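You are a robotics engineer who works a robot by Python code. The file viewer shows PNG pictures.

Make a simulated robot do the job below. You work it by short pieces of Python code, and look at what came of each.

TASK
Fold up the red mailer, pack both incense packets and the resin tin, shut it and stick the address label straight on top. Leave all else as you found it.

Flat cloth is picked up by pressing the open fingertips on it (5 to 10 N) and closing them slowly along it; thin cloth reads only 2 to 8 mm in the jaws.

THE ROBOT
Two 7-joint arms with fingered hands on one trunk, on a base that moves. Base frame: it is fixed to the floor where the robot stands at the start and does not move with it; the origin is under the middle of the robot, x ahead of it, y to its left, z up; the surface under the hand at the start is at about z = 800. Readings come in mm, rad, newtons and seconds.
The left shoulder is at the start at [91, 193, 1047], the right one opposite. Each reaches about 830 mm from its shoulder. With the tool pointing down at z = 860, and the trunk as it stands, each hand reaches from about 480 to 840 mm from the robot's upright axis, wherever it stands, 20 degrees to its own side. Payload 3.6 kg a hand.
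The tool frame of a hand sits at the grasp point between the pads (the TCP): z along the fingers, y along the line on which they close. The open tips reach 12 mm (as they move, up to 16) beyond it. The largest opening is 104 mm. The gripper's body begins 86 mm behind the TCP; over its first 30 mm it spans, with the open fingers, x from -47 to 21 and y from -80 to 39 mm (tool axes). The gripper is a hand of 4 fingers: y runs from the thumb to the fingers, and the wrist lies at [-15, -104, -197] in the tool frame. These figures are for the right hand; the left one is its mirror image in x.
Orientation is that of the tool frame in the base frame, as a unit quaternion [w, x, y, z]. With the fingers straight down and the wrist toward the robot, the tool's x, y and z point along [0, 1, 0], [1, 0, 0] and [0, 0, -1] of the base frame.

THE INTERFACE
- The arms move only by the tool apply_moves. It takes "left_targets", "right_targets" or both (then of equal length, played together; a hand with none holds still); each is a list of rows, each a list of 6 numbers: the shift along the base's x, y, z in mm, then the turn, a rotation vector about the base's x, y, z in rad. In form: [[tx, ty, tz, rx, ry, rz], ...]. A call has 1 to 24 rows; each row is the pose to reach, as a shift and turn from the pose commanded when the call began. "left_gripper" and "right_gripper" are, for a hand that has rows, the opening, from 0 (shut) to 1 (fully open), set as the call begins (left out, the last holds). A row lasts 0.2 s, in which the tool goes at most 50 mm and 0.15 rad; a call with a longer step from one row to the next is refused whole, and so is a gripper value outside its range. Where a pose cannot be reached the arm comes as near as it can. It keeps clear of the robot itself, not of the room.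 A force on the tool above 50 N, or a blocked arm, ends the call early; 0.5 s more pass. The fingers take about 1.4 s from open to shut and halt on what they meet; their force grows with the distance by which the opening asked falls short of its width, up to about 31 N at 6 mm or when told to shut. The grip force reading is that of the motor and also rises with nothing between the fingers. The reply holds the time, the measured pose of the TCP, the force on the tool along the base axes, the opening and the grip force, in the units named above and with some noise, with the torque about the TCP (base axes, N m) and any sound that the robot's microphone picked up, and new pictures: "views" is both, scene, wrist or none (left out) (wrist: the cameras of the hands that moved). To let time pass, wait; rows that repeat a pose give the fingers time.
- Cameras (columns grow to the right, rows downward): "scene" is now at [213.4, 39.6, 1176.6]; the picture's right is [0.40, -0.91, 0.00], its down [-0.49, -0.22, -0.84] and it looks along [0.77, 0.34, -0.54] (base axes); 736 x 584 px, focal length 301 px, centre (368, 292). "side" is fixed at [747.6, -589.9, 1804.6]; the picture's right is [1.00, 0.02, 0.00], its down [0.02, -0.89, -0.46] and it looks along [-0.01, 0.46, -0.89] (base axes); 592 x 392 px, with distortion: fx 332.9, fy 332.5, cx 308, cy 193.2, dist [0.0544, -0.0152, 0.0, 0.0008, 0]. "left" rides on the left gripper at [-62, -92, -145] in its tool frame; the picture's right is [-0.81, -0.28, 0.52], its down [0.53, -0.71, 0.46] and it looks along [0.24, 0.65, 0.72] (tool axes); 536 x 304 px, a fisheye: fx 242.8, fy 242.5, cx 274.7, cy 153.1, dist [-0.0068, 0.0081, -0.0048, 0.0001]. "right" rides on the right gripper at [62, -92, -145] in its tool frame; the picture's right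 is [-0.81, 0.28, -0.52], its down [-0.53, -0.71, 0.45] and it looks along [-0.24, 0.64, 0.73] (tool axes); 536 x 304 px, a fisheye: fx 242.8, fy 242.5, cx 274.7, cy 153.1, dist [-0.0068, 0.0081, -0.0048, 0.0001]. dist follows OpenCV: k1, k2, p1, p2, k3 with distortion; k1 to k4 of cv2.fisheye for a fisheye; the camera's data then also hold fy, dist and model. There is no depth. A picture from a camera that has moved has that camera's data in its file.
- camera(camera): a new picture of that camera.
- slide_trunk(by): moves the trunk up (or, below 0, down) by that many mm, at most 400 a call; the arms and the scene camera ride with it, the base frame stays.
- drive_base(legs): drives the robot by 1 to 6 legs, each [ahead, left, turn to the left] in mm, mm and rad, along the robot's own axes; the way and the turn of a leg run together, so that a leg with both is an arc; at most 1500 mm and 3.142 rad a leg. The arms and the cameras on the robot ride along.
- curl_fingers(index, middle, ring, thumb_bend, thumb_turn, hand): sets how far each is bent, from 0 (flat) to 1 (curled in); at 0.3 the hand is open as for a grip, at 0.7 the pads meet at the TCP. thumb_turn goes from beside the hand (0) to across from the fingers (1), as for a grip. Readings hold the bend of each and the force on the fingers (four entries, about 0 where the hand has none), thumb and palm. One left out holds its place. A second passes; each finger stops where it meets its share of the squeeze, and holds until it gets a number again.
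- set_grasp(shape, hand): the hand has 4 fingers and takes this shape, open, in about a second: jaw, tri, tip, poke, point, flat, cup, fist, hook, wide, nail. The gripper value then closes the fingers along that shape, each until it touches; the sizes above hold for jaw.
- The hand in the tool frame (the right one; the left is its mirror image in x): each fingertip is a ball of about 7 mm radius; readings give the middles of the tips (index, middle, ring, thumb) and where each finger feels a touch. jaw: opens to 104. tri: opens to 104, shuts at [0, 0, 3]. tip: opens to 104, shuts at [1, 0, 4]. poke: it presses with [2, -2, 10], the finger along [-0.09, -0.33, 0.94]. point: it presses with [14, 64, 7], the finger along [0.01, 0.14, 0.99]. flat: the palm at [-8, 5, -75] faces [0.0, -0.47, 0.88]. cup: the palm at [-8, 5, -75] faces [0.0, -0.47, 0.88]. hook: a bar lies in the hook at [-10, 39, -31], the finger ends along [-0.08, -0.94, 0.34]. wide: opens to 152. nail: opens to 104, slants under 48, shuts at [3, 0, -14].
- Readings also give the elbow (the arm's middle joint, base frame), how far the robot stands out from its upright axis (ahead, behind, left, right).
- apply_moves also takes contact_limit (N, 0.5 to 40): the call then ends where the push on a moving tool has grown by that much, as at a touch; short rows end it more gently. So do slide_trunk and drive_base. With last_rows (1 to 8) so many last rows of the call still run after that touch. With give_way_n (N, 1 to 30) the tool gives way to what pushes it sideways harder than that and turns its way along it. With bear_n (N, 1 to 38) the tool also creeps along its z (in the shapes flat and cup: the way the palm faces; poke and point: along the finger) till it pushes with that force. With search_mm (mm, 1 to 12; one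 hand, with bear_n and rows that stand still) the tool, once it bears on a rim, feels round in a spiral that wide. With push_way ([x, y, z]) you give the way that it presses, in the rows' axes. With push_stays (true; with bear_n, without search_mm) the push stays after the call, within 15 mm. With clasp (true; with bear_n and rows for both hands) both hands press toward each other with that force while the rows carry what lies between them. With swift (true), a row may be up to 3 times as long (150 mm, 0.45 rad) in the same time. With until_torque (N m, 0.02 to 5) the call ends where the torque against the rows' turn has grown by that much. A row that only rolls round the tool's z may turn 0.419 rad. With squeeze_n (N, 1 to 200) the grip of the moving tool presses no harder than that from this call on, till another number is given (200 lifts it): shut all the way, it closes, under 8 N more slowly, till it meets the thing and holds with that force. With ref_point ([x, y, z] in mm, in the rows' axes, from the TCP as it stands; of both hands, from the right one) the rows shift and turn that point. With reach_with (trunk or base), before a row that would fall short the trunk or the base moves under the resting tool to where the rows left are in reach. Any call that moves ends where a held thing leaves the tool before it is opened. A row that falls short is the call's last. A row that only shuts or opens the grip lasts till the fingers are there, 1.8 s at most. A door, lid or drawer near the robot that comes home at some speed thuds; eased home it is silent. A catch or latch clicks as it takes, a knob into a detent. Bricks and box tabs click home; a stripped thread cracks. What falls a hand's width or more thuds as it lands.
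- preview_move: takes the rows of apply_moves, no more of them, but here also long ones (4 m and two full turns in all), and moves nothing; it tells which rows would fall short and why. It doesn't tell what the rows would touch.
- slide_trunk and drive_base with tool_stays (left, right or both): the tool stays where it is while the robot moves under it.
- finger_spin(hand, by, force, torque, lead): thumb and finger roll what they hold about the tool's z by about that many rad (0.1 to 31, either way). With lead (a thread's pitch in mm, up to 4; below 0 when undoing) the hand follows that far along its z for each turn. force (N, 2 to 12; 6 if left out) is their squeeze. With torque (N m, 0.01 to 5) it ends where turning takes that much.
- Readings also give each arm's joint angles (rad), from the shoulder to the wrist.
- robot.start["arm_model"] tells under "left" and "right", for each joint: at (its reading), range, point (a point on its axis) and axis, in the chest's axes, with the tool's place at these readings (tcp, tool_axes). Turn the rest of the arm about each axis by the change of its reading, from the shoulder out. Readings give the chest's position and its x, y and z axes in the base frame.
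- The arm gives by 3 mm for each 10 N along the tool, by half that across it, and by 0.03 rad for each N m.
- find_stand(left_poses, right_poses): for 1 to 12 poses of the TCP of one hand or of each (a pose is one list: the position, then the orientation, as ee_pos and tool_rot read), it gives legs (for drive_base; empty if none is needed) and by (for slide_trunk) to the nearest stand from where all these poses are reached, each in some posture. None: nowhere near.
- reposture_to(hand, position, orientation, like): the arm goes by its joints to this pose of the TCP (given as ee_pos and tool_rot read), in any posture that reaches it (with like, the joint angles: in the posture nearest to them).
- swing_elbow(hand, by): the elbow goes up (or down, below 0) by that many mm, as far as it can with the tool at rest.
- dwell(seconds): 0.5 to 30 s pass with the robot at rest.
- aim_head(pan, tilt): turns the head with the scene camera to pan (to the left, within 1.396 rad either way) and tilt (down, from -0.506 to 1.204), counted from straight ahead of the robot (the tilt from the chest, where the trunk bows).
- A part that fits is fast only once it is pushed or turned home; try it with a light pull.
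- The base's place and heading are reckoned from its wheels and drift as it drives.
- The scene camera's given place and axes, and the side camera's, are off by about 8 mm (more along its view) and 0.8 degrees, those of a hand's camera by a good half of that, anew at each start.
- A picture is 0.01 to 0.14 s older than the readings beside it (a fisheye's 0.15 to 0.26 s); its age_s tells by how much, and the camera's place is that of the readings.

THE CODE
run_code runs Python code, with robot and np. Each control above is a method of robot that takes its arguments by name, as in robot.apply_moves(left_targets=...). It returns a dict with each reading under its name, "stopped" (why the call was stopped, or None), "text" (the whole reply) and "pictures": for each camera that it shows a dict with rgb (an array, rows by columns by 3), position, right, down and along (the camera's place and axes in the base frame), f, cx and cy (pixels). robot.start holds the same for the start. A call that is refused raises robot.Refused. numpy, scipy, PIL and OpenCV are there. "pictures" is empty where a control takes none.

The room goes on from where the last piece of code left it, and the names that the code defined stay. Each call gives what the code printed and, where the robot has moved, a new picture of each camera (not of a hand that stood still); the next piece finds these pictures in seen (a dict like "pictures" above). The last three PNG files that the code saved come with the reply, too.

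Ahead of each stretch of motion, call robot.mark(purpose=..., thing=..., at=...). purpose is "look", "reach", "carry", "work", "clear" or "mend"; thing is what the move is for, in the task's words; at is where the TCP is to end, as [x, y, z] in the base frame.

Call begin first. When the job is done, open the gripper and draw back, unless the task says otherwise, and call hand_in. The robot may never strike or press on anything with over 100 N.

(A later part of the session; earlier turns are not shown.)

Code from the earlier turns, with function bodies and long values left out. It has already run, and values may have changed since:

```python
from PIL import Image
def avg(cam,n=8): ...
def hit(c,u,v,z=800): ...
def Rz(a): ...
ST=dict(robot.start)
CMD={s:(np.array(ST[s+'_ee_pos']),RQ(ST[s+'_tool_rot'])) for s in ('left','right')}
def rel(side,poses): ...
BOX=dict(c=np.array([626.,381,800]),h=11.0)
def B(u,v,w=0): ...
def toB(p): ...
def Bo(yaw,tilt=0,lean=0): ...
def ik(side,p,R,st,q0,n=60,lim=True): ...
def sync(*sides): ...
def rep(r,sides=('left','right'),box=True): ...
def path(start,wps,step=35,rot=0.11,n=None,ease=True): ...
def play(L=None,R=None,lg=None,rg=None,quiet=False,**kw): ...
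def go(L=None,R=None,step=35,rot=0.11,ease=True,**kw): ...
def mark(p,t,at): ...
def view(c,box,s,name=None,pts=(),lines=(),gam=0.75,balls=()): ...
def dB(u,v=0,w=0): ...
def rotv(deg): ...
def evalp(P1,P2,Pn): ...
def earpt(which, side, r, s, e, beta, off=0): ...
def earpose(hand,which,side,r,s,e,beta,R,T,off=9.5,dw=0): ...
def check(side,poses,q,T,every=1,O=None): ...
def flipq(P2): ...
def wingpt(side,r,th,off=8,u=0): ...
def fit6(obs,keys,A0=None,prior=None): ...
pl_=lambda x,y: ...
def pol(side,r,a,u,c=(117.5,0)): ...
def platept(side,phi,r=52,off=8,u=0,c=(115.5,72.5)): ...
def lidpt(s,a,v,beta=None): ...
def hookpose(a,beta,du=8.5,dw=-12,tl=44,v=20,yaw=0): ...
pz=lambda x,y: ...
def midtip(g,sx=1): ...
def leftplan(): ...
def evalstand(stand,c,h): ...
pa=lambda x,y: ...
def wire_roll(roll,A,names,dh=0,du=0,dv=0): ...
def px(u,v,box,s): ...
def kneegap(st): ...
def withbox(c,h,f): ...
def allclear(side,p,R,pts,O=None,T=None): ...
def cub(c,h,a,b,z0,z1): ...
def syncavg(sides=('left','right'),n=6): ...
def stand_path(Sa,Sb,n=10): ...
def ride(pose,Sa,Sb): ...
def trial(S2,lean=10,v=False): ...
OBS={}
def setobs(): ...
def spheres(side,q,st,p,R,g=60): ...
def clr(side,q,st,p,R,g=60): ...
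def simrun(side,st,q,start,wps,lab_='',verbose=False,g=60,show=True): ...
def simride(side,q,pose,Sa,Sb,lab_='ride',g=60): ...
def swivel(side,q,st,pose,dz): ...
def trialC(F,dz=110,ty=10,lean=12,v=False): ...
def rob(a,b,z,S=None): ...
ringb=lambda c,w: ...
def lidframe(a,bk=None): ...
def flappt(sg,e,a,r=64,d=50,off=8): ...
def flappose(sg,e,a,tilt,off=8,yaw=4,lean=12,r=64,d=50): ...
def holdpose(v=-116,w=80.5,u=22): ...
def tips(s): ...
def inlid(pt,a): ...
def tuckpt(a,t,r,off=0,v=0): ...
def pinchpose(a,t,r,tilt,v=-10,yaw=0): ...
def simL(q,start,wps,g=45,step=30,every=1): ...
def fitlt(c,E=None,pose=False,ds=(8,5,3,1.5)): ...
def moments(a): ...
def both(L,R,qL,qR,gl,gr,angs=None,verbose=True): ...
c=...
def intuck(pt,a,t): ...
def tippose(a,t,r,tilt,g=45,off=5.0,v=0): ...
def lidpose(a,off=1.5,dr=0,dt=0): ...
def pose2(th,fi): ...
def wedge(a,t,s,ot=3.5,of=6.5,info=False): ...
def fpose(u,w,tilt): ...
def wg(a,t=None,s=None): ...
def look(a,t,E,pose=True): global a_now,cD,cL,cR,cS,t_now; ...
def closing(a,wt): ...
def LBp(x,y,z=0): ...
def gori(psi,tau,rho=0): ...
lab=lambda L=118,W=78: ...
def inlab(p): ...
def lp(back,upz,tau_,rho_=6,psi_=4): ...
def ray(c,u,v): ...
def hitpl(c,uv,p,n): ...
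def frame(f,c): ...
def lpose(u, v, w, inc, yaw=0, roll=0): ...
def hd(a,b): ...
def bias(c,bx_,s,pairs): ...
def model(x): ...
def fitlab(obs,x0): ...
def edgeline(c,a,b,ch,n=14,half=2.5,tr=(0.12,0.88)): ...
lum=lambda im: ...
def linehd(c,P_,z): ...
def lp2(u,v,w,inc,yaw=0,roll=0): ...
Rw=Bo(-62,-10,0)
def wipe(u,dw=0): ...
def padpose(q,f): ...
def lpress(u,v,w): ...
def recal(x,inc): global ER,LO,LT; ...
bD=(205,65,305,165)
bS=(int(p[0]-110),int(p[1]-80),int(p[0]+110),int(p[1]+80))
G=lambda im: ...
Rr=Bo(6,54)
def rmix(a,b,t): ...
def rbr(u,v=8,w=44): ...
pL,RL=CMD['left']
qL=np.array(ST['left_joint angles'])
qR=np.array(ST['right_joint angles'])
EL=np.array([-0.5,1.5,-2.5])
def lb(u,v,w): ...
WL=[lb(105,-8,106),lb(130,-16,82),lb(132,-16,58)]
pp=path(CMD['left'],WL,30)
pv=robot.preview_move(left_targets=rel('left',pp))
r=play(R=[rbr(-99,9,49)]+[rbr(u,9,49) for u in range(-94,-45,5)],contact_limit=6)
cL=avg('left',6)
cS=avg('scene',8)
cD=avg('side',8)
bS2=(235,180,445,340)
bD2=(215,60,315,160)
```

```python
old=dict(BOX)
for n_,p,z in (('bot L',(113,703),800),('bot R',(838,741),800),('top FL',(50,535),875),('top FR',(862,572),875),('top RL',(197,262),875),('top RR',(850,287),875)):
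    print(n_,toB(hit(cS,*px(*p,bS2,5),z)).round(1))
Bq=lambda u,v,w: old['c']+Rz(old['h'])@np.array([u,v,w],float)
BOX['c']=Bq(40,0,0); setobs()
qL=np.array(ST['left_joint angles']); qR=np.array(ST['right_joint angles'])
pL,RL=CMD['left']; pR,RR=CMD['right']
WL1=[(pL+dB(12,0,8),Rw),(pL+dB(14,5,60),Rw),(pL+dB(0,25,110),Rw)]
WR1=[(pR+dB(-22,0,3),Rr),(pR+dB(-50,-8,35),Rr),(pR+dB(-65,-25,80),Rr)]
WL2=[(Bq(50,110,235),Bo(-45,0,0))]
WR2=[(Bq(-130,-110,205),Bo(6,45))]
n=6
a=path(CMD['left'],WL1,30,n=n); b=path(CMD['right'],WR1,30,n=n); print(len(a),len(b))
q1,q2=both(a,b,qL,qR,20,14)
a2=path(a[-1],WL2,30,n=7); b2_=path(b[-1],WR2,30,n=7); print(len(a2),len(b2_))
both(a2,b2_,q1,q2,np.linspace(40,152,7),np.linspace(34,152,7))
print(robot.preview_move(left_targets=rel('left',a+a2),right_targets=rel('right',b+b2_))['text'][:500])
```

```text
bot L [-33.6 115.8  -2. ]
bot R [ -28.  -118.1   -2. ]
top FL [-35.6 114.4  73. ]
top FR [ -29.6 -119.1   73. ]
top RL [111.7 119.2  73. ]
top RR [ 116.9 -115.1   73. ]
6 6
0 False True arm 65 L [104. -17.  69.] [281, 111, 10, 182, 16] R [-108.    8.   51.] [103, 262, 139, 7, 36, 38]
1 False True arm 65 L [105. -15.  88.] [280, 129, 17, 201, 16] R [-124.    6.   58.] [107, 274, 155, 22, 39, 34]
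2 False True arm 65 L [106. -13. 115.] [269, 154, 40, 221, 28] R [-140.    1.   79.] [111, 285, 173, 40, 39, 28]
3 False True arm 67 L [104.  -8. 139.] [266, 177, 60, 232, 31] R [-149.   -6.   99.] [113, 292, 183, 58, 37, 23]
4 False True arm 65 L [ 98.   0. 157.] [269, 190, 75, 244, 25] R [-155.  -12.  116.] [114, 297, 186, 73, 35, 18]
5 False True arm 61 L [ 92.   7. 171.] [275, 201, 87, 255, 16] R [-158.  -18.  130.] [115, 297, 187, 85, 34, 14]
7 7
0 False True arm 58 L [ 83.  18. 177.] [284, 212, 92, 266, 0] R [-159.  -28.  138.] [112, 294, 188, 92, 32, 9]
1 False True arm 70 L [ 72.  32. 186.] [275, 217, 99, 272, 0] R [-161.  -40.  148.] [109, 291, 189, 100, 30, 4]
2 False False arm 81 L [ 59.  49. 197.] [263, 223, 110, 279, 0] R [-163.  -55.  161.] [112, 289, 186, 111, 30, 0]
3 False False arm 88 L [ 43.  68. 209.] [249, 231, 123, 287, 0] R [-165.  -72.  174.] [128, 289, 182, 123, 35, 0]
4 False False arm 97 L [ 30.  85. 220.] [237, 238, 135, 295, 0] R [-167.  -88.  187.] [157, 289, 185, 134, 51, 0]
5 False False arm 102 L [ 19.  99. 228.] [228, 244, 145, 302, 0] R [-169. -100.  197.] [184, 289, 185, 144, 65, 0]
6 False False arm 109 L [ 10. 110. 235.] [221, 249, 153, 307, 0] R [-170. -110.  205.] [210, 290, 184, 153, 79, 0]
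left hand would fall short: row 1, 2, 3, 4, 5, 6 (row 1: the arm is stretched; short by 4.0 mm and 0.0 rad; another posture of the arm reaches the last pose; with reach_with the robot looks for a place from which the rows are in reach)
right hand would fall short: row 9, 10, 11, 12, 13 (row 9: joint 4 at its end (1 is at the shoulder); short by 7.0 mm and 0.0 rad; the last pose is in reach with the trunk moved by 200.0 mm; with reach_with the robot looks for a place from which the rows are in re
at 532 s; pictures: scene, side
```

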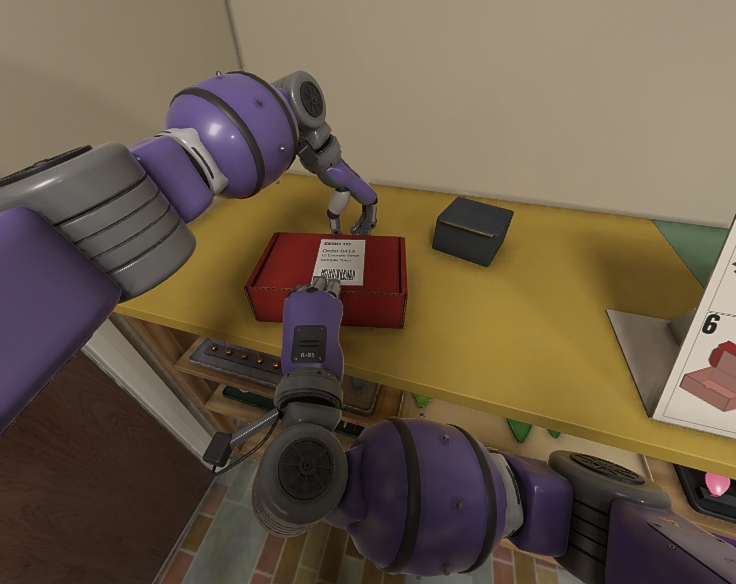

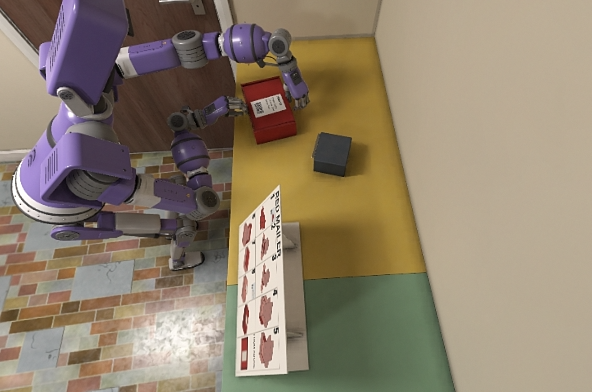

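```python
WL1=[(pL+dB(3,0,6),Bo(-63,-8,0)),(pL+dB(4,0,40),Bo(-61,-1,0)),(pL+dB(-14,16,95),Bo(-56,5,0))]
WR1=[(pR+dB(-22,0,3),Rr),(pR+dB(-42,-10,35),Rr),(pR+dB(-48,-35,80),Bo(4,52))]
WL2=[(Bq(50,110,225),Bo(-45,10,0))]
WR2=[(Bq(-75,-110,215),Bo(0,45))]
a=path(CMD['left'],WL1,30,n=6); b=path(CMD['right'],WR1,30,n=6); print(len(a),len(b))
q1,q2=both(a,b,qL,qR,20,14)
a2=path(a[-1],WL2,30,n=7); b2_=path(b[-1],WR2,30,n=7); print(len(a2),len(b2_))
both(a2,b2_,q1,q2,np.linspace(40,152,7),np.linspace(34,152,7))
print(robot.preview_move(left_targets=rel('left',a+a2),right_targets=rel('right',b+b2_))['text'][:500])
```

```text
6 6
0 True True arm 90 L [ 95. -18.  69.] [229, 107, 1, 180, 57] R [-108.    8.   51.] [103, 262, 139, 7, 36, 38]
1 True True arm 100 L [ 96. -18.  86.] [212, 121, 8, 193, 63] R [-122.    5.   58.] [106, 272, 153, 20, 38, 34]
2 True True arm 110 L [ 96. -17. 108.] [196, 137, 26, 198, 68] R [-134.   -1.   81.] [107, 279, 168, 36, 36, 29]
3 True True arm 108 L [ 91. -13. 128.] [180, 149, 45, 205, 75] R [-137.  -11.  101.] [107, 279, 174, 50, 34, 24]
4 True True arm 106 L [ 84.  -7. 144.] [165, 159, 60, 210, 76] R [-140.  -20.  117.] [108, 280, 174, 63, 32, 19]
5 True True arm 106 L [ 78.  -2. 156.] [153, 167, 72, 215, 77] R [-141.  -28.  130.] [109, 281, 175, 71, 30, 15]
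7 7
0 True True arm 114 L [ 71.  10. 163.] [141, 174, 78, 221, 77] R [-138.  -37.  139.] [106, 274, 174, 75, 29, 12]
1 True True arm 126 L [ 62.  25. 172.] [127, 183, 86, 228, 77] R [-135.  -48.  150.] [103, 268, 172, 80, 27, 9]
2 True True arm 138 L [ 50.  44. 184.] [111, 197, 96, 238, 77] R [-130.  -61.  165.] [100, 263, 171, 86, 26, 5]
3 True True arm 157 L [ 38.  64. 197.] [97, 213, 105, 250, 76] R [-126.  -77.  180.] [99, 260, 167, 94, 26, 2]
4 True True arm 164 L [ 26.  83. 208.] [86, 228, 115, 262, 76] R [-121.  -90.  195.] [99, 259, 164, 101, 28, 0]
5 True False arm 167 L [ 17.  98. 218.] [78, 239, 125, 272, 75] R [-118. -101.  206.] [109, 259, 162, 108, 28, 0]
6 True False arm 173 L [ 10. 110. 225.] [72, 248, 135, 280, 74] R [-115. -110.  215.] [119, 261, 160, 113, 29, 0]
right hand would fall short: row 13 (row 13: joint 4, 6 at its end (1 is at the shoulder); short by 14.0 mm and 0.017 rad; the last pose is in reach with the trunk moved by -50.0 mm; with reach_with the robot looks for a place from which the rows are in reach)
left fingertips at the last pose, as now bent (base frame): [[555.0, 346.0, 1019.0], [563.0, 361.0, 1019.0], [571.0, 375.0, 1023.0], [528.0, 369.0, 1015.0]]
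right fingertips at the last pose, as now bent (base frame): [[498.0, 119.0, 1025.
at 532 s; pictures: scene, side
```

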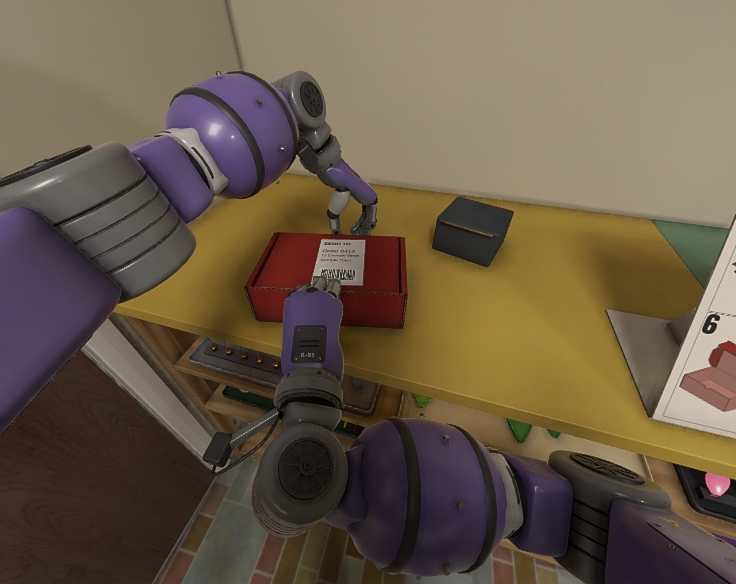

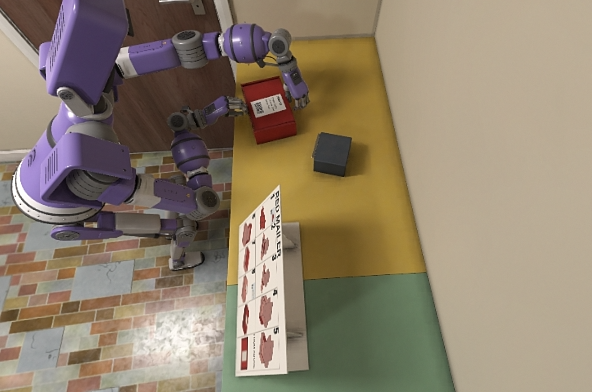

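```python
WR1=[(pR+dB(-22,0,3),Rr),(pR+dB(-42,-10,35),Bo(6,51)),(pR+dB(-48,-35,80),Bo(6,44))]
WL2=[(Bq(70,95,230),Bo(-45,5,0))]
WR2=[(Bq(-85,-115,205),Bo(6,18))]
a=[(pL+dB(2,0,0),Rw)]+path(CMD['left'],WL1,30,n=6); b=path(CMD['right'],WR1,30,n=7); print(len(a),len(b))
q1,q2=both(a,b,qL,qR,20,14,verbose=False)
a2=path(a[-1],WL2,30,n=7); b2_=path(b[-1],WR2,30,n=7); print(len(a2),len(b2_))
both(a2,b2_,q1,q2,np.linspace(40,152,7),np.linspace(34,152,7))
t=robot.preview_move(left_targets=rel('left',a+a2),right_targets=rel('right',b+b2_))['text']; print(t[:300])
if t.startswith('every row'):
    robot.mark(purpose='clear',thing='red mailer',at=[float(round(x,1)) for x in WL2[0][0]])
    r=play(L=a,R=b)
    if not r['stopped']: r=play(L=a2,R=b2_,lg=1.0,rg=1.0)
    cL=avg('left',6); cS=avg('scene',12); cD=avg('side',12)
    view(cL,(100,0,536,304),2.5,'l.png'); view(cS,bS2,5,'s.png'); view(cD,bD2,9,'d.png')
```

```text
7 7
7 7
0 True True arm 107 L [ 73.   9. 163.] [145, 175, 79, 221, 76] R [-139.  -37.  138.] [115, 271, 169, 79, 29, 5]
1 True True arm 120 L [ 67.  22. 173.] [136, 185, 88, 228, 75] R [-137.  -49.  148.] [120, 262, 165, 88, 30, 0]
2 True True arm 136 L [ 58.  38. 186.] [126, 198, 100, 237, 73] R [-134.  -63.  161.] [159, 253, 171, 99, 53, 0]
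3 True True arm 154 L [ 50.  56. 200.] [117, 214, 112, 248, 71] R [-132.  -79.  174.] [222, 244, 180, 112, 89, 0]
4 True False arm 160 L [ 41.  72. 212.] [109, 229, 122, 258, 69] R [-129.  -94.  187.] [240, 237, 179, 126, 98, 0]
5 True False arm 167 L [ 35.  85. 222.] [103, 240, 133, 265, 67] R [-127. -106.  197.] [236, 230, 173, 139, 94, 0]
6 True False arm 169 L [ 30.  95. 230.] [100, 250, 143, 271, 66] R [-125. -115.  205.] [234, 224, 168, 148, 90, 0]
right hand would fall short: row 12, 13, 14 (row 12: joint 2, 6 at its end (1 is at the shoulder); short by 10.0 mm and 0.035 rad; another posture of the arm reaches the last pose; with reach_with the robot looks for a place from which the rows are in reach)
left fingertips at the last pose, as now
at 532 s; pictures: scene, side
```

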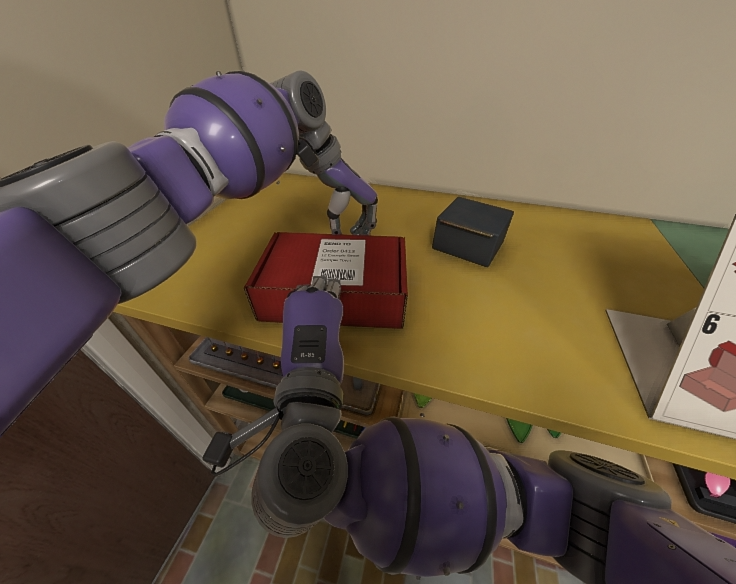

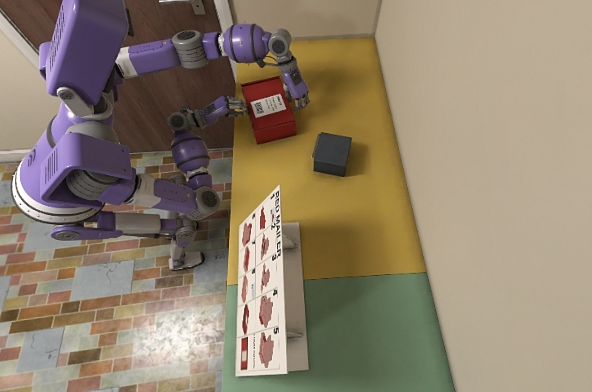

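```python
res=[]
for u in (-80,-60,-40):
  for v in (-20,-60,-100):
    for yaw in (6,20):
      for tl in (50,60,70):
        W1=[(pR+dB(-22,0,3),Rr),(pR+dB(-40,-4,35),Rr),(pR+dB(-42,-14,85),Bo((6+yaw)/2,(54+tl)/2))]
        W2=[(Bq(u,v,230),Bo(yaw,tl))]
        bb=path(CMD['right'],W1,30,n=7); bb2=path(bb[-1],W2,30,n=7); q=qR.copy(); lim=99; card=999; ok=True
        for k,P_ in enumerate(bb+bb2):
            q,_,o=ik('right',*P_,ST,q); ok&=o
            if k>=6 and k%2==1 or k==13:
                c=clr('right',q,ST,*P_,152 if k==13 else 60)[0]; lim=min(lim,c['lim']); card=min(card,c['card'])
        if ok: res.append((lim,card,c['handbox'],c['tab'],u,v,yaw,tl))
for x in sorted(res,reverse=True)[:12]: print(x)
```

```text
(23, 90, 74, 27, -40, -20, 6, 70)
(21, 107, 84, 32, -40, -20, 6, 60)
(21, 96, 82, 29, -60, -20, 6, 70)
(18, 110, 93, 33, -60, -20, 6, 60)
(17, 118, 96, 40, -40, -20, 6, 50)
(16, 103, 93, 29, -80, -20, 6, 70)
(14, 111, 106, 35, -80, -20, 6, 60)
(14, 62, 74, 24, -40, -60, 6, 70)
(14, 54, 74, 25, -40, -20, 20, 70)
(13, 97, 96, 31, -40, -60, 6, 50)
(12, 76, 84, 25, -40, -60, 6, 60)
(12, 61, 83, 25, -40, -20, 20, 60)
at 532 s; pictures: none, as the robot has not moved
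```

```python
WR1=[(pR+dB(-22,0,3),Rr),(pR+dB(-40,-4,35),Rr),(pR+dB(-42,-12,88),Rr)]
WR2=[(Bq(-80,-25,245),Bo(6,56))]
b=path(CMD['right'],WR1,30,n=7); b2_=path(b[-1],WR2,30,n=7)
q1,q2=both(a,b,qL,qR,20,14,verbose=False)
both(a2,b2_,q1,q2,np.linspace(40,152,7),np.linspace(34,152,7))
t=robot.preview_move(left_targets=rel('left',a+a2),right_targets=rel('right',b+b2_))['text']; print(t[:200])
if t.startswith('every row'):
    mark('clear','red mailer',WL2[0][0])
    r=play(L=a,R=b)
    if not r['stopped']: r=play(L=a2,R=b2_,lg=1.0,rg=1.0)
    cL=avg('left',6); cS=avg('scene',12); cD=avg('side',12)
    view(cL,(100,0,536,304),2.5,'l.png'); view(cS,bS2,5,'s.png'); view(cD,bD2,9,'d.png')
```

```text
Traceback (most recent call last):
  File "code312", line 4, in <module>
    q1,q2=both(a,b,qL,qR,20,14,verbose=False)
          ~~~~^^^^^^^^^^^^^^^^^^^^^^^^^^^^^^^
  File "code233", line 16, in both
    ANG.update(keep); setobs(); return qL,qR
                      ~~~~~~^^
  File "code184", line 4, in setobs
    OBS['box']=cKDTree(boxpts(names=['lid','tuck','dR','dL','F','Bk','oR','oL'])); OBS['card']=cKDTree(card); OBS['blk']=cKDTree(BL); OBS['hd']=cKDTree(handle)
                                                                                               ~~~~~~~^^^^^^
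ValueError: data must be of shape (n, m), where there are n points of dimension m
at 532 s; pictures: none, as the robot has not moved
```

```python
card=np.array(OBS['card'].data); setobs()
q1,q2=both(a,b,qL,qR,20,14,verbose=False)
both(a2,b2_,q1,q2,np.linspace(40,152,7),np.linspace(34,152,7))
t=robot.preview_move(left_targets=rel('left',a+a2),right_targets=rel('right',b+b2_))['text']; print(t[:200])
dmin=np.linalg.norm(a2[-1][0]-b2_[-1][0]); print(dmin)
```

```text
0 True True arm 96 L [ 73.   9. 163.] [145, 175, 79, 221, 76] R [-133.   -7.  149.] [118, 282, 168, 76, 30, 20]
1 True True arm 98 L [ 67.  22. 173.] [136, 185, 88, 228, 75] R [-131.  -10.  164.] [120, 276, 162, 83, 30, 18]
2 True True arm 94 L [ 58.  38. 186.] [126, 198, 100, 237, 73] R [-129.  -13.  182.] [123, 269, 156, 92, 31, 16]
3 True True arm 92 L [ 50.  56. 200.] [117, 214, 112, 248, 71] R [-126.  -17.  201.] [127, 262, 151, 102, 34, 15]
4 True True arm 97 L [ 41.  72. 212.] [109, 229, 122, 258, 69] R [-124.  -20.  219.] [131, 256, 147, 111, 36, 13]
5 True True arm 106 L [ 35.  85. 222.] [103, 240, 133, 265, 67] R [-122.  -23.  234.] [135, 252, 144, 118, 39, 12]
6 True True arm 113 L [ 30.  95. 230.] [100, 250, 143, 271, 66] R [-120.  -25.  245.] [138, 249, 143, 123, 41, 11]
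every row is in reach
left fingertips at the last pose, as now bent (base frame): [[578.0, 337.0, 1023.0], [586.0, 352.0, 1023.0], [595.0, 366.0, 1027.0], [551.0, 360.0, 1021.0]]
right fingertips at t
192.6784886799769
at 532 s; pictures: scene, side
```

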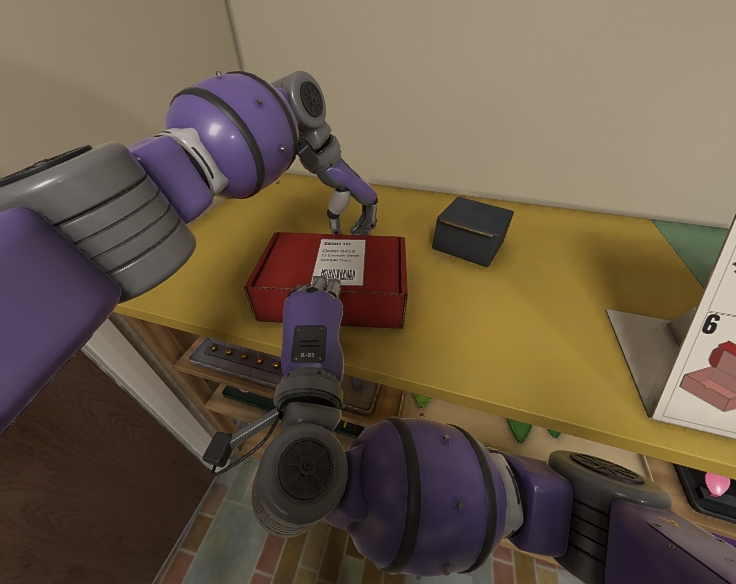

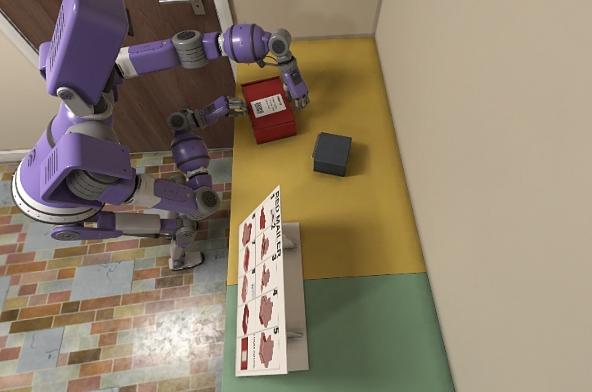

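```python
mark('clear','red mailer',WL2[0][0])
r=play(L=a,R=b)
cL=avg('left',8); cS=avg('scene',12); cD=avg('side',12); cR=avg('right',8)
view(cL,(200,0,536,304),3,'l.png'); view(cR,(50,100,450,304),3,'s.png'); view(cD,bD2,9,'d.png')
```

```text
>> left joints allow a turn about the tool's z of: [0.524, -2.443]
  >> right joints allow a turn about the tool's z of: [1.047, -5.585]
 left: t=534.2 p=[637.7 270.3 950.3] box=[ 74.9   0.2 148.3] err=[-3.6  0.8 -7.2] 0.022 F=[0.7, -0.7, -0.7] gap=20.1 g=0.1 ff=[0.0, 0.0, 0.0, 0.1, 0.0, 0.1]
     q=[2.152, 0.447, -1.162, 1.066, 1.665, -1.255, -0.471] elbow=[283.3, 394.3, 1053.2]
 right: t=534.2 p=[438.5 205.6 941.4] box=[-134.5   -5.3  139.4] err=[ 0.6 -0.3  1.4] 0.001 F=[-0.2, 0.5, 0.2] gap=14.7 g=0.1 ff=[0.1, 0.1, 0.0, 0.0, 0.0, 0.0]
     q=[1.328, 0.084, -1.323, 2.306, -0.826, -1.789, 0.934] elbow=[377.4, -100.0, 817.9]
at 534 s; pictures: scene, right, left, side, l.png, s.png, d.png
```

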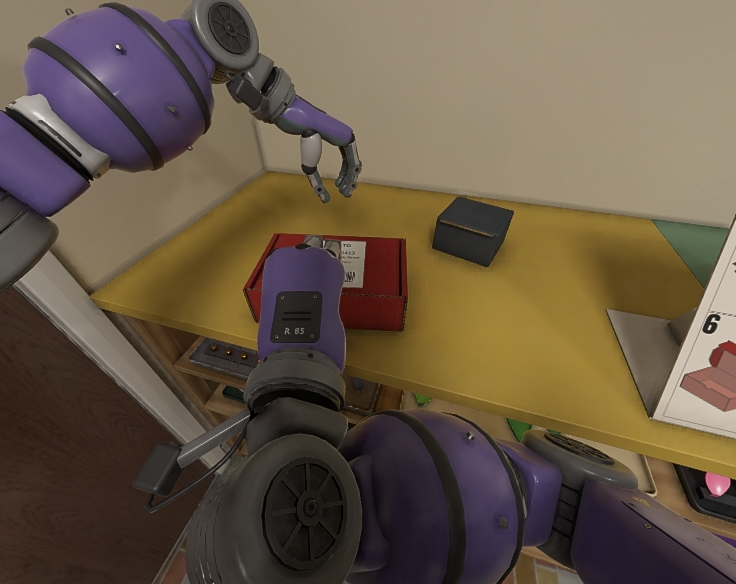

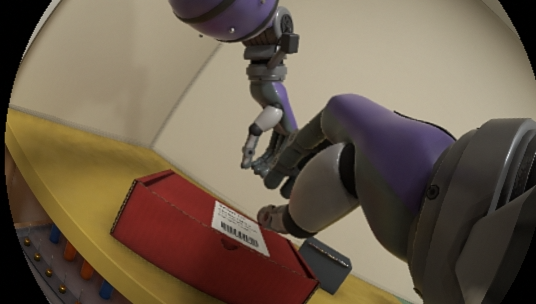

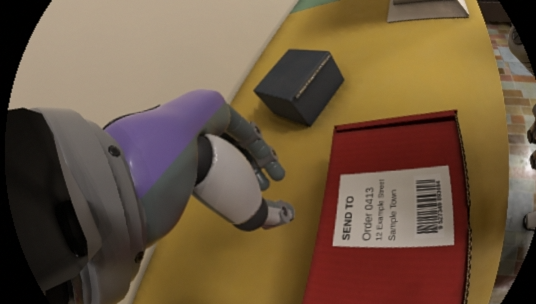

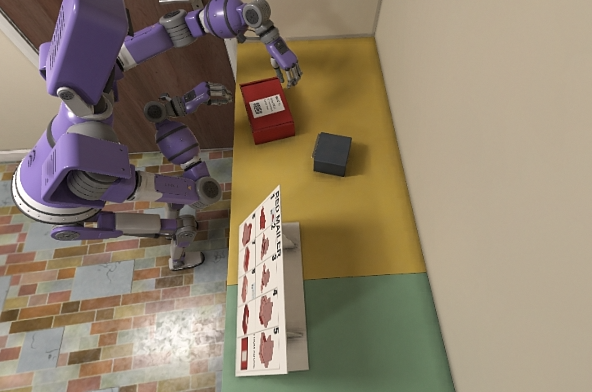

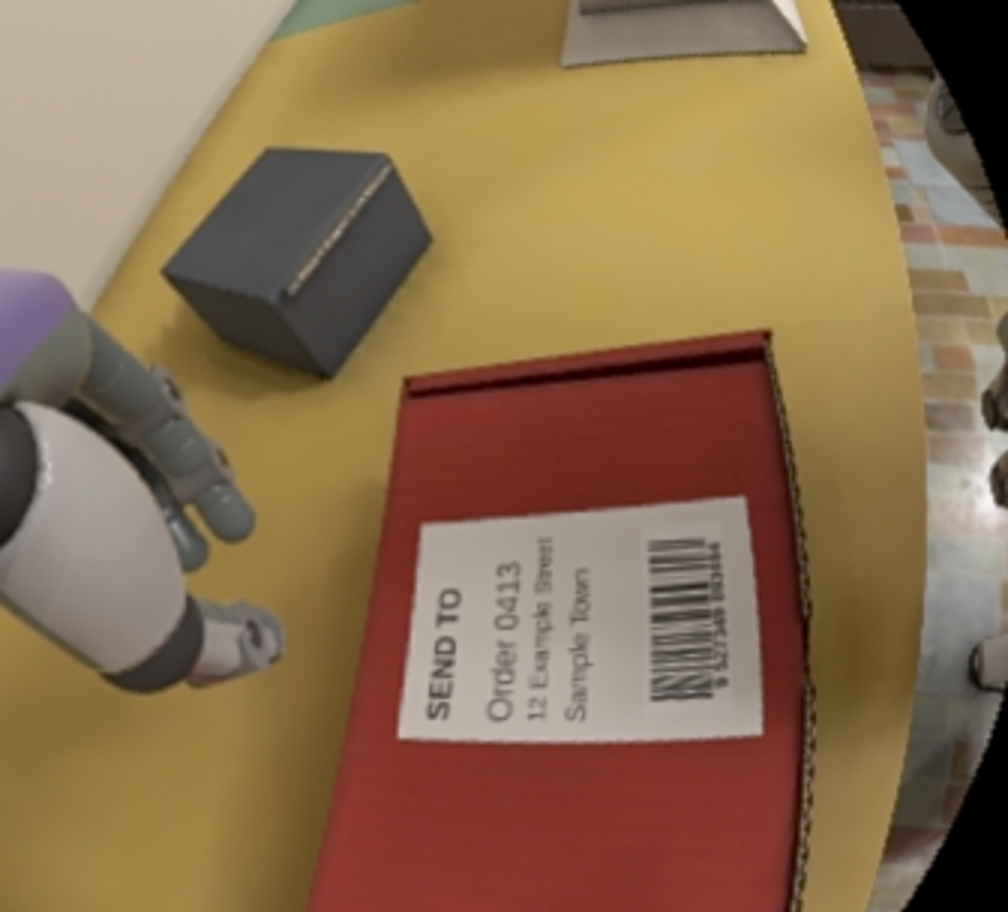

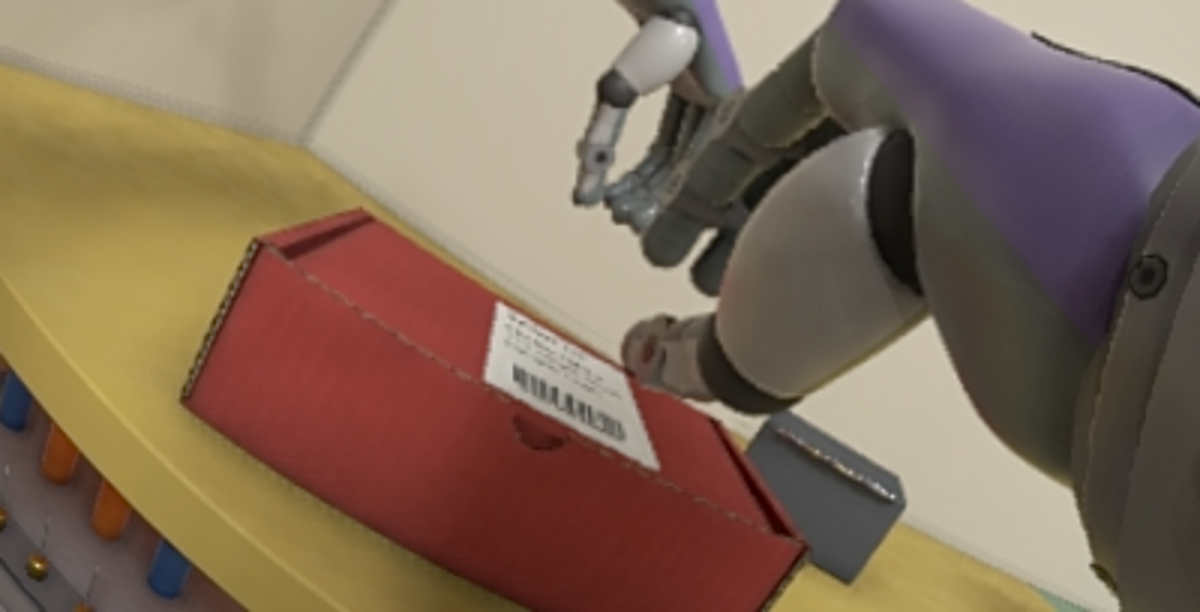

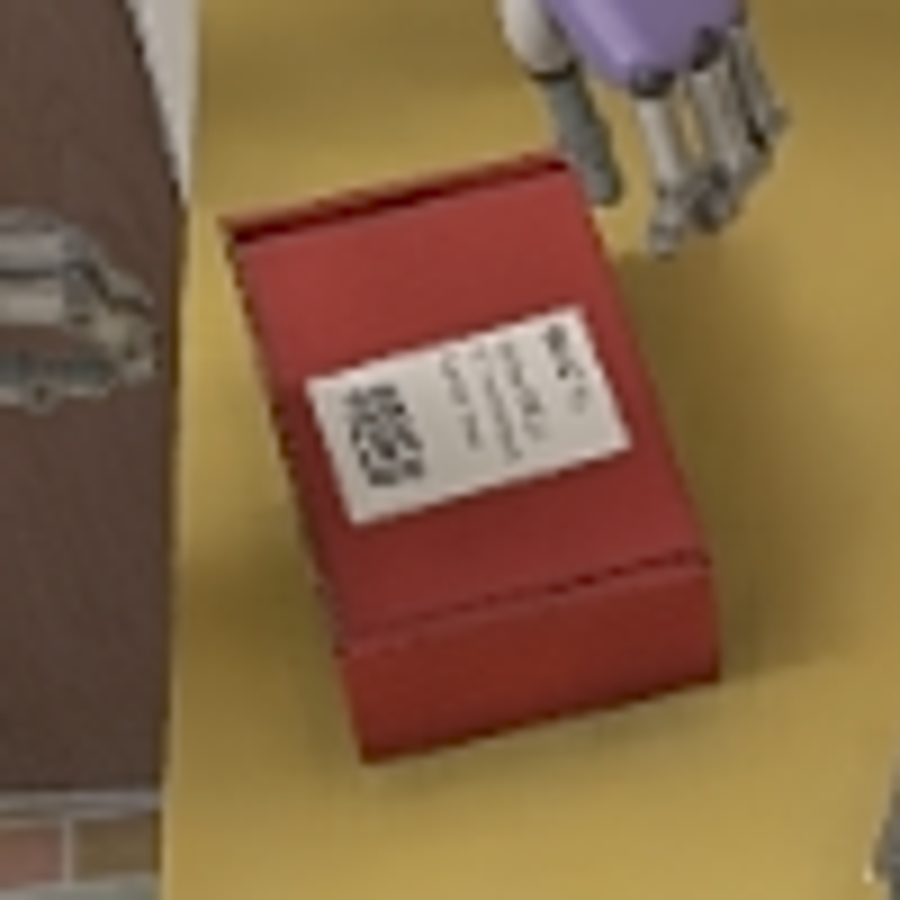

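```python
bL3=(200,0,536,304)
for nm_,p1,p2 in (('lab far',(422,523),(398,738)),('lid rear',(400,400),(312,900)),('lab near',(745,497),(762,737)),('lab left',(400,739),(762,738)),('lab right',(422,523),(745,496))):
    print(nm_,linehd(cL,edgeline(cL,px(*p1,bL3,3),px(*p2,bL3,3),G,n=25,half=3.5),872))
r=play(L=a2,R=b2_,lg=1.0,rg=1.0)
cL=avg('left',8); cD=avg('side',12); cR=avg('right',8)
view(cL,(0,0,536,304),2,'l.png'); view(cR,(0,0,536,304),2,'s.png'); view(cD,bD2,9,'d.png')
```

```text
lab far (np.float64(3.34), array([ 58. , -18.3]))
lid rear (np.float64(1.2), array([ 75. , -11.7]))
lab near (np.float64(3.17), array([-54.5, -22.3]))
lab left (np.float64(2.84), array([-2.2, 15.6]))
lab right (np.float64(2.21), array([  2.7, -59.4]))
  >> left joints allow a turn about the tool's z of: [0.873, -2.793]
  >> right joints allow a turn about the tool's z of: [0.873, -5.061]
 left: t=536.7 p=[ 565.1  349.4 1025.1] box=[ 27.7  96.6 223.1] err=[-2.7  0.9 -6.9] 0.018 F=[0.6, -0.4, 0.3] gap=151.8 g=0.1 ff=[0.1, 0.0, 0.1, 0.0, 0.0, 0.0]
     q=[2.243, 0.737, -1.124, 1.328, 1.676, -1.358, -0.251] elbow=[213.9, 449.6, 1080.3]
 right: t=536.7 p=[ 457.   190.5 1046.8] box=[-121.1  -25.   244.8] err=[-1.  -0.3 -0.2] 0.004 F=[0.3, 0.0, -0.5] gap=151.1 g=0.1 ff=[0.1, 0.0, 0.1, 0.0, 0.0, 0.0]
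     q=[1.511, -0.019, -1.082, 2.377, -0.642, -1.888, 0.702] elbow=[404.4, -59.4, 871.6]
at 537 s; pictures: scene, right, left, side, l.png, s.png, d.png
```

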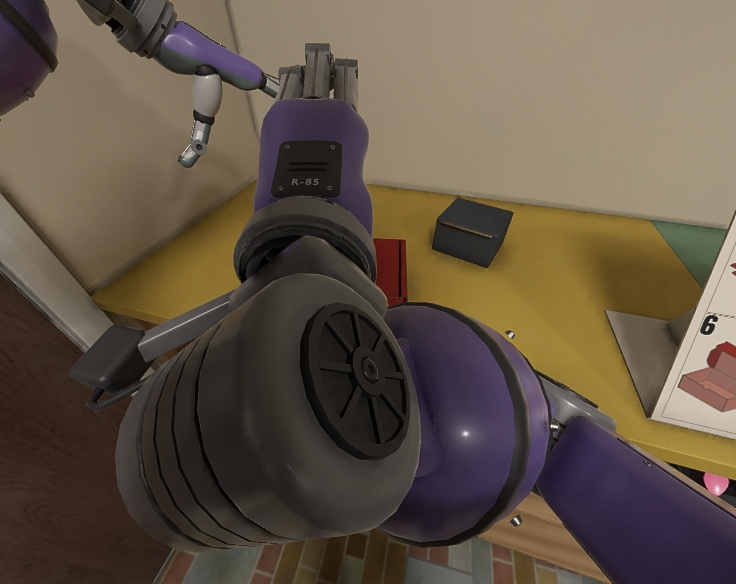

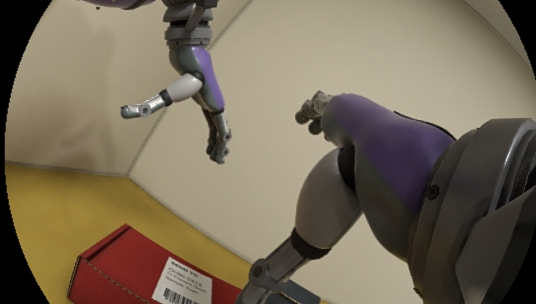

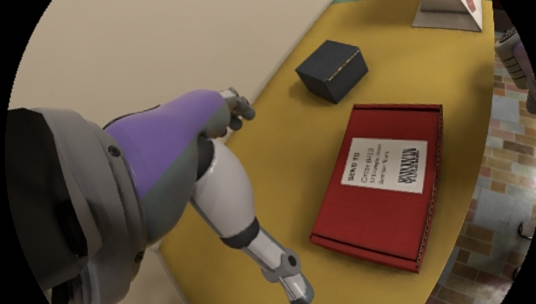

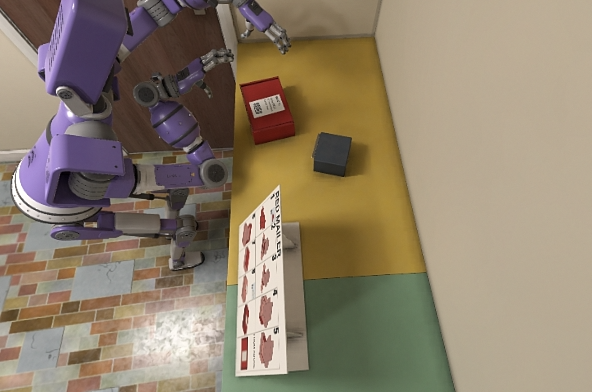

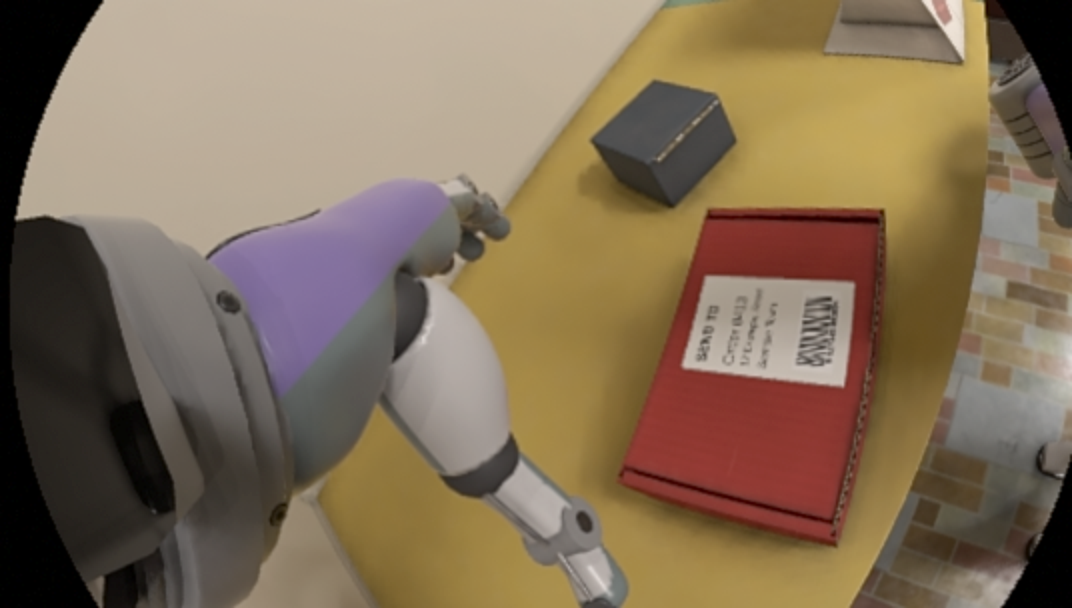

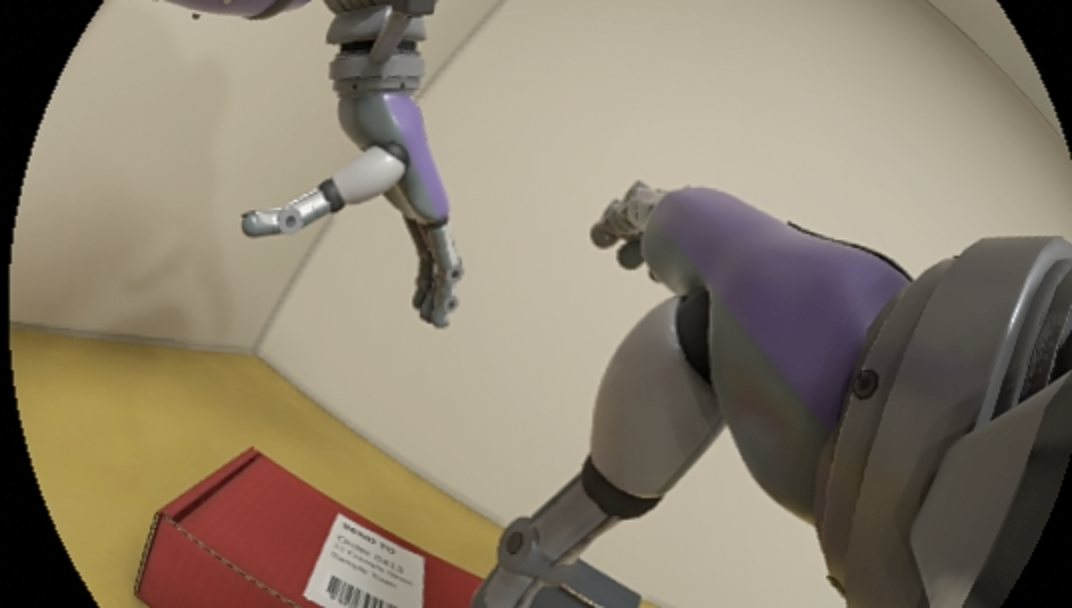

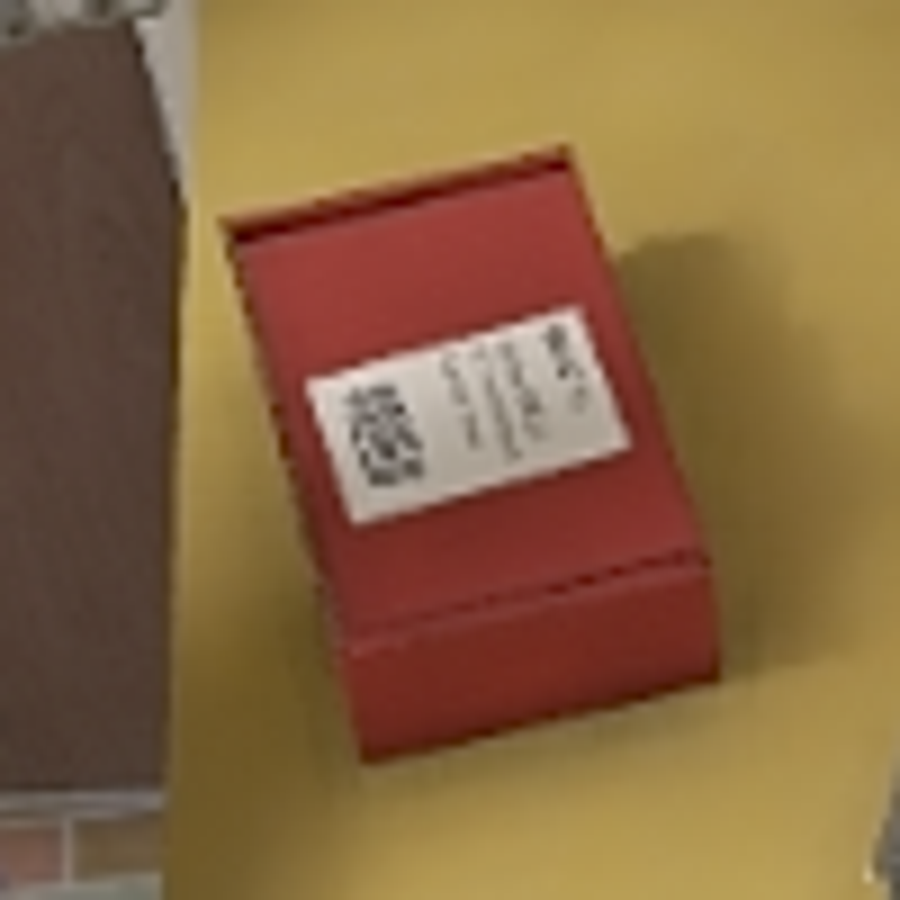

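```python
s0=robot.start['pictures']['side']; box=(190,20,440,392)
A_=view(s0,box,2.4); B_=view(cD,box,2.4)
I=Image.new('RGB',(A_.width*2,A_.height)); I.paste(A_,(0,0)); I.paste(B_,(A_.width,0)); I.save('cmp.png')
```

```text
at 537 s; pictures: cmp.png
```

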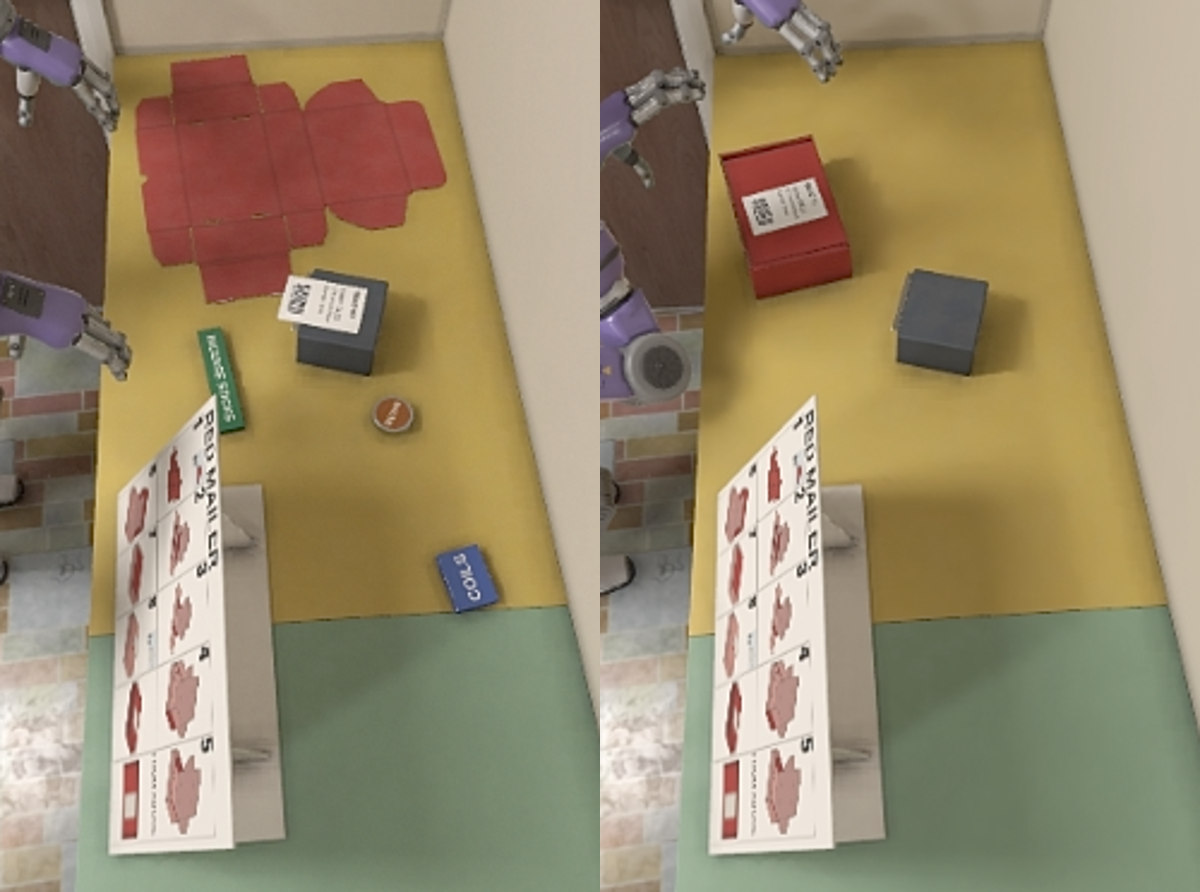

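```python
import cv2
cD=avg('side',30)
src=np.float32([px(216,396,box,2.4),px(232,848,box,2.4),px(110,853,box,2.4),px(118,492,box,2.4)])
BLp=hit(cD,*src[3],800); BRp=hit(cD,*src[2],800); Wd=np.linalg.norm(BLp-BRp); Ht=307; print(Wd)
s=2.0; dst=np.float32([[0,0],[Wd*s,0],[Wd*s,Ht*s],[0,Ht*s]])
im=cv2.warpPerspective(cD['rgb'],cv2.getPerspectiveTransform(src,dst),(int(Wd*s),int(Ht*s)),flags=cv2.INTER_CUBIC)
Image.fromarray(im).save('card.png')
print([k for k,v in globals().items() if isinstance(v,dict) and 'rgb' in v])
import os; print(sorted(f for f in os.listdir('.') if f.endswith('.png')))
```

```text
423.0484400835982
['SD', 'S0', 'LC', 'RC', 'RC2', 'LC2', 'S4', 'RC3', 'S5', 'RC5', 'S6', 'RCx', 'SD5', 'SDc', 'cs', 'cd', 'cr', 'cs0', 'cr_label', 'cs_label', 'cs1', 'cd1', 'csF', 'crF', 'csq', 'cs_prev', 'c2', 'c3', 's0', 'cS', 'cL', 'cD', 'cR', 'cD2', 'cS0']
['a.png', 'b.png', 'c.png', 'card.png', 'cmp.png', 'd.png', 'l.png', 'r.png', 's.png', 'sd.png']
at 537 s; pictures: card.png
```

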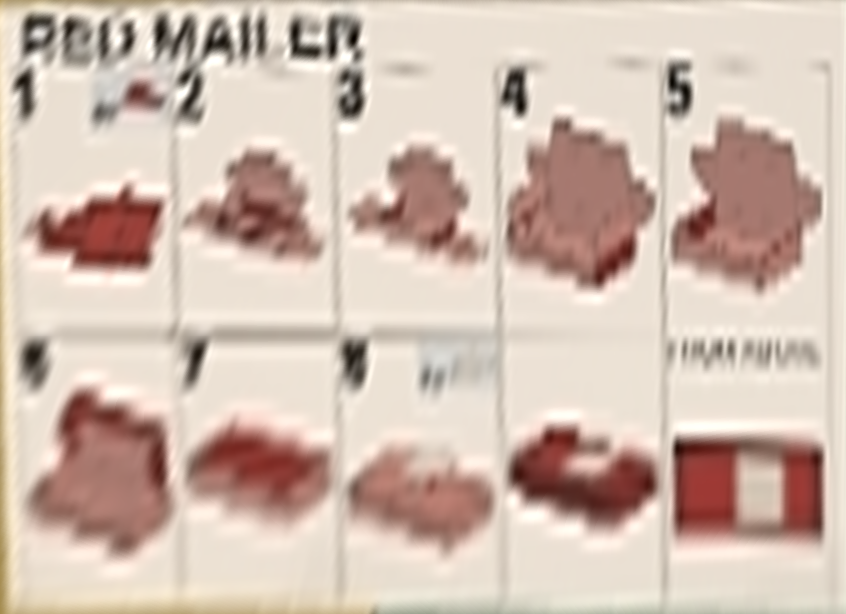

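Request:
hand_in()

```text
Handed in.
```

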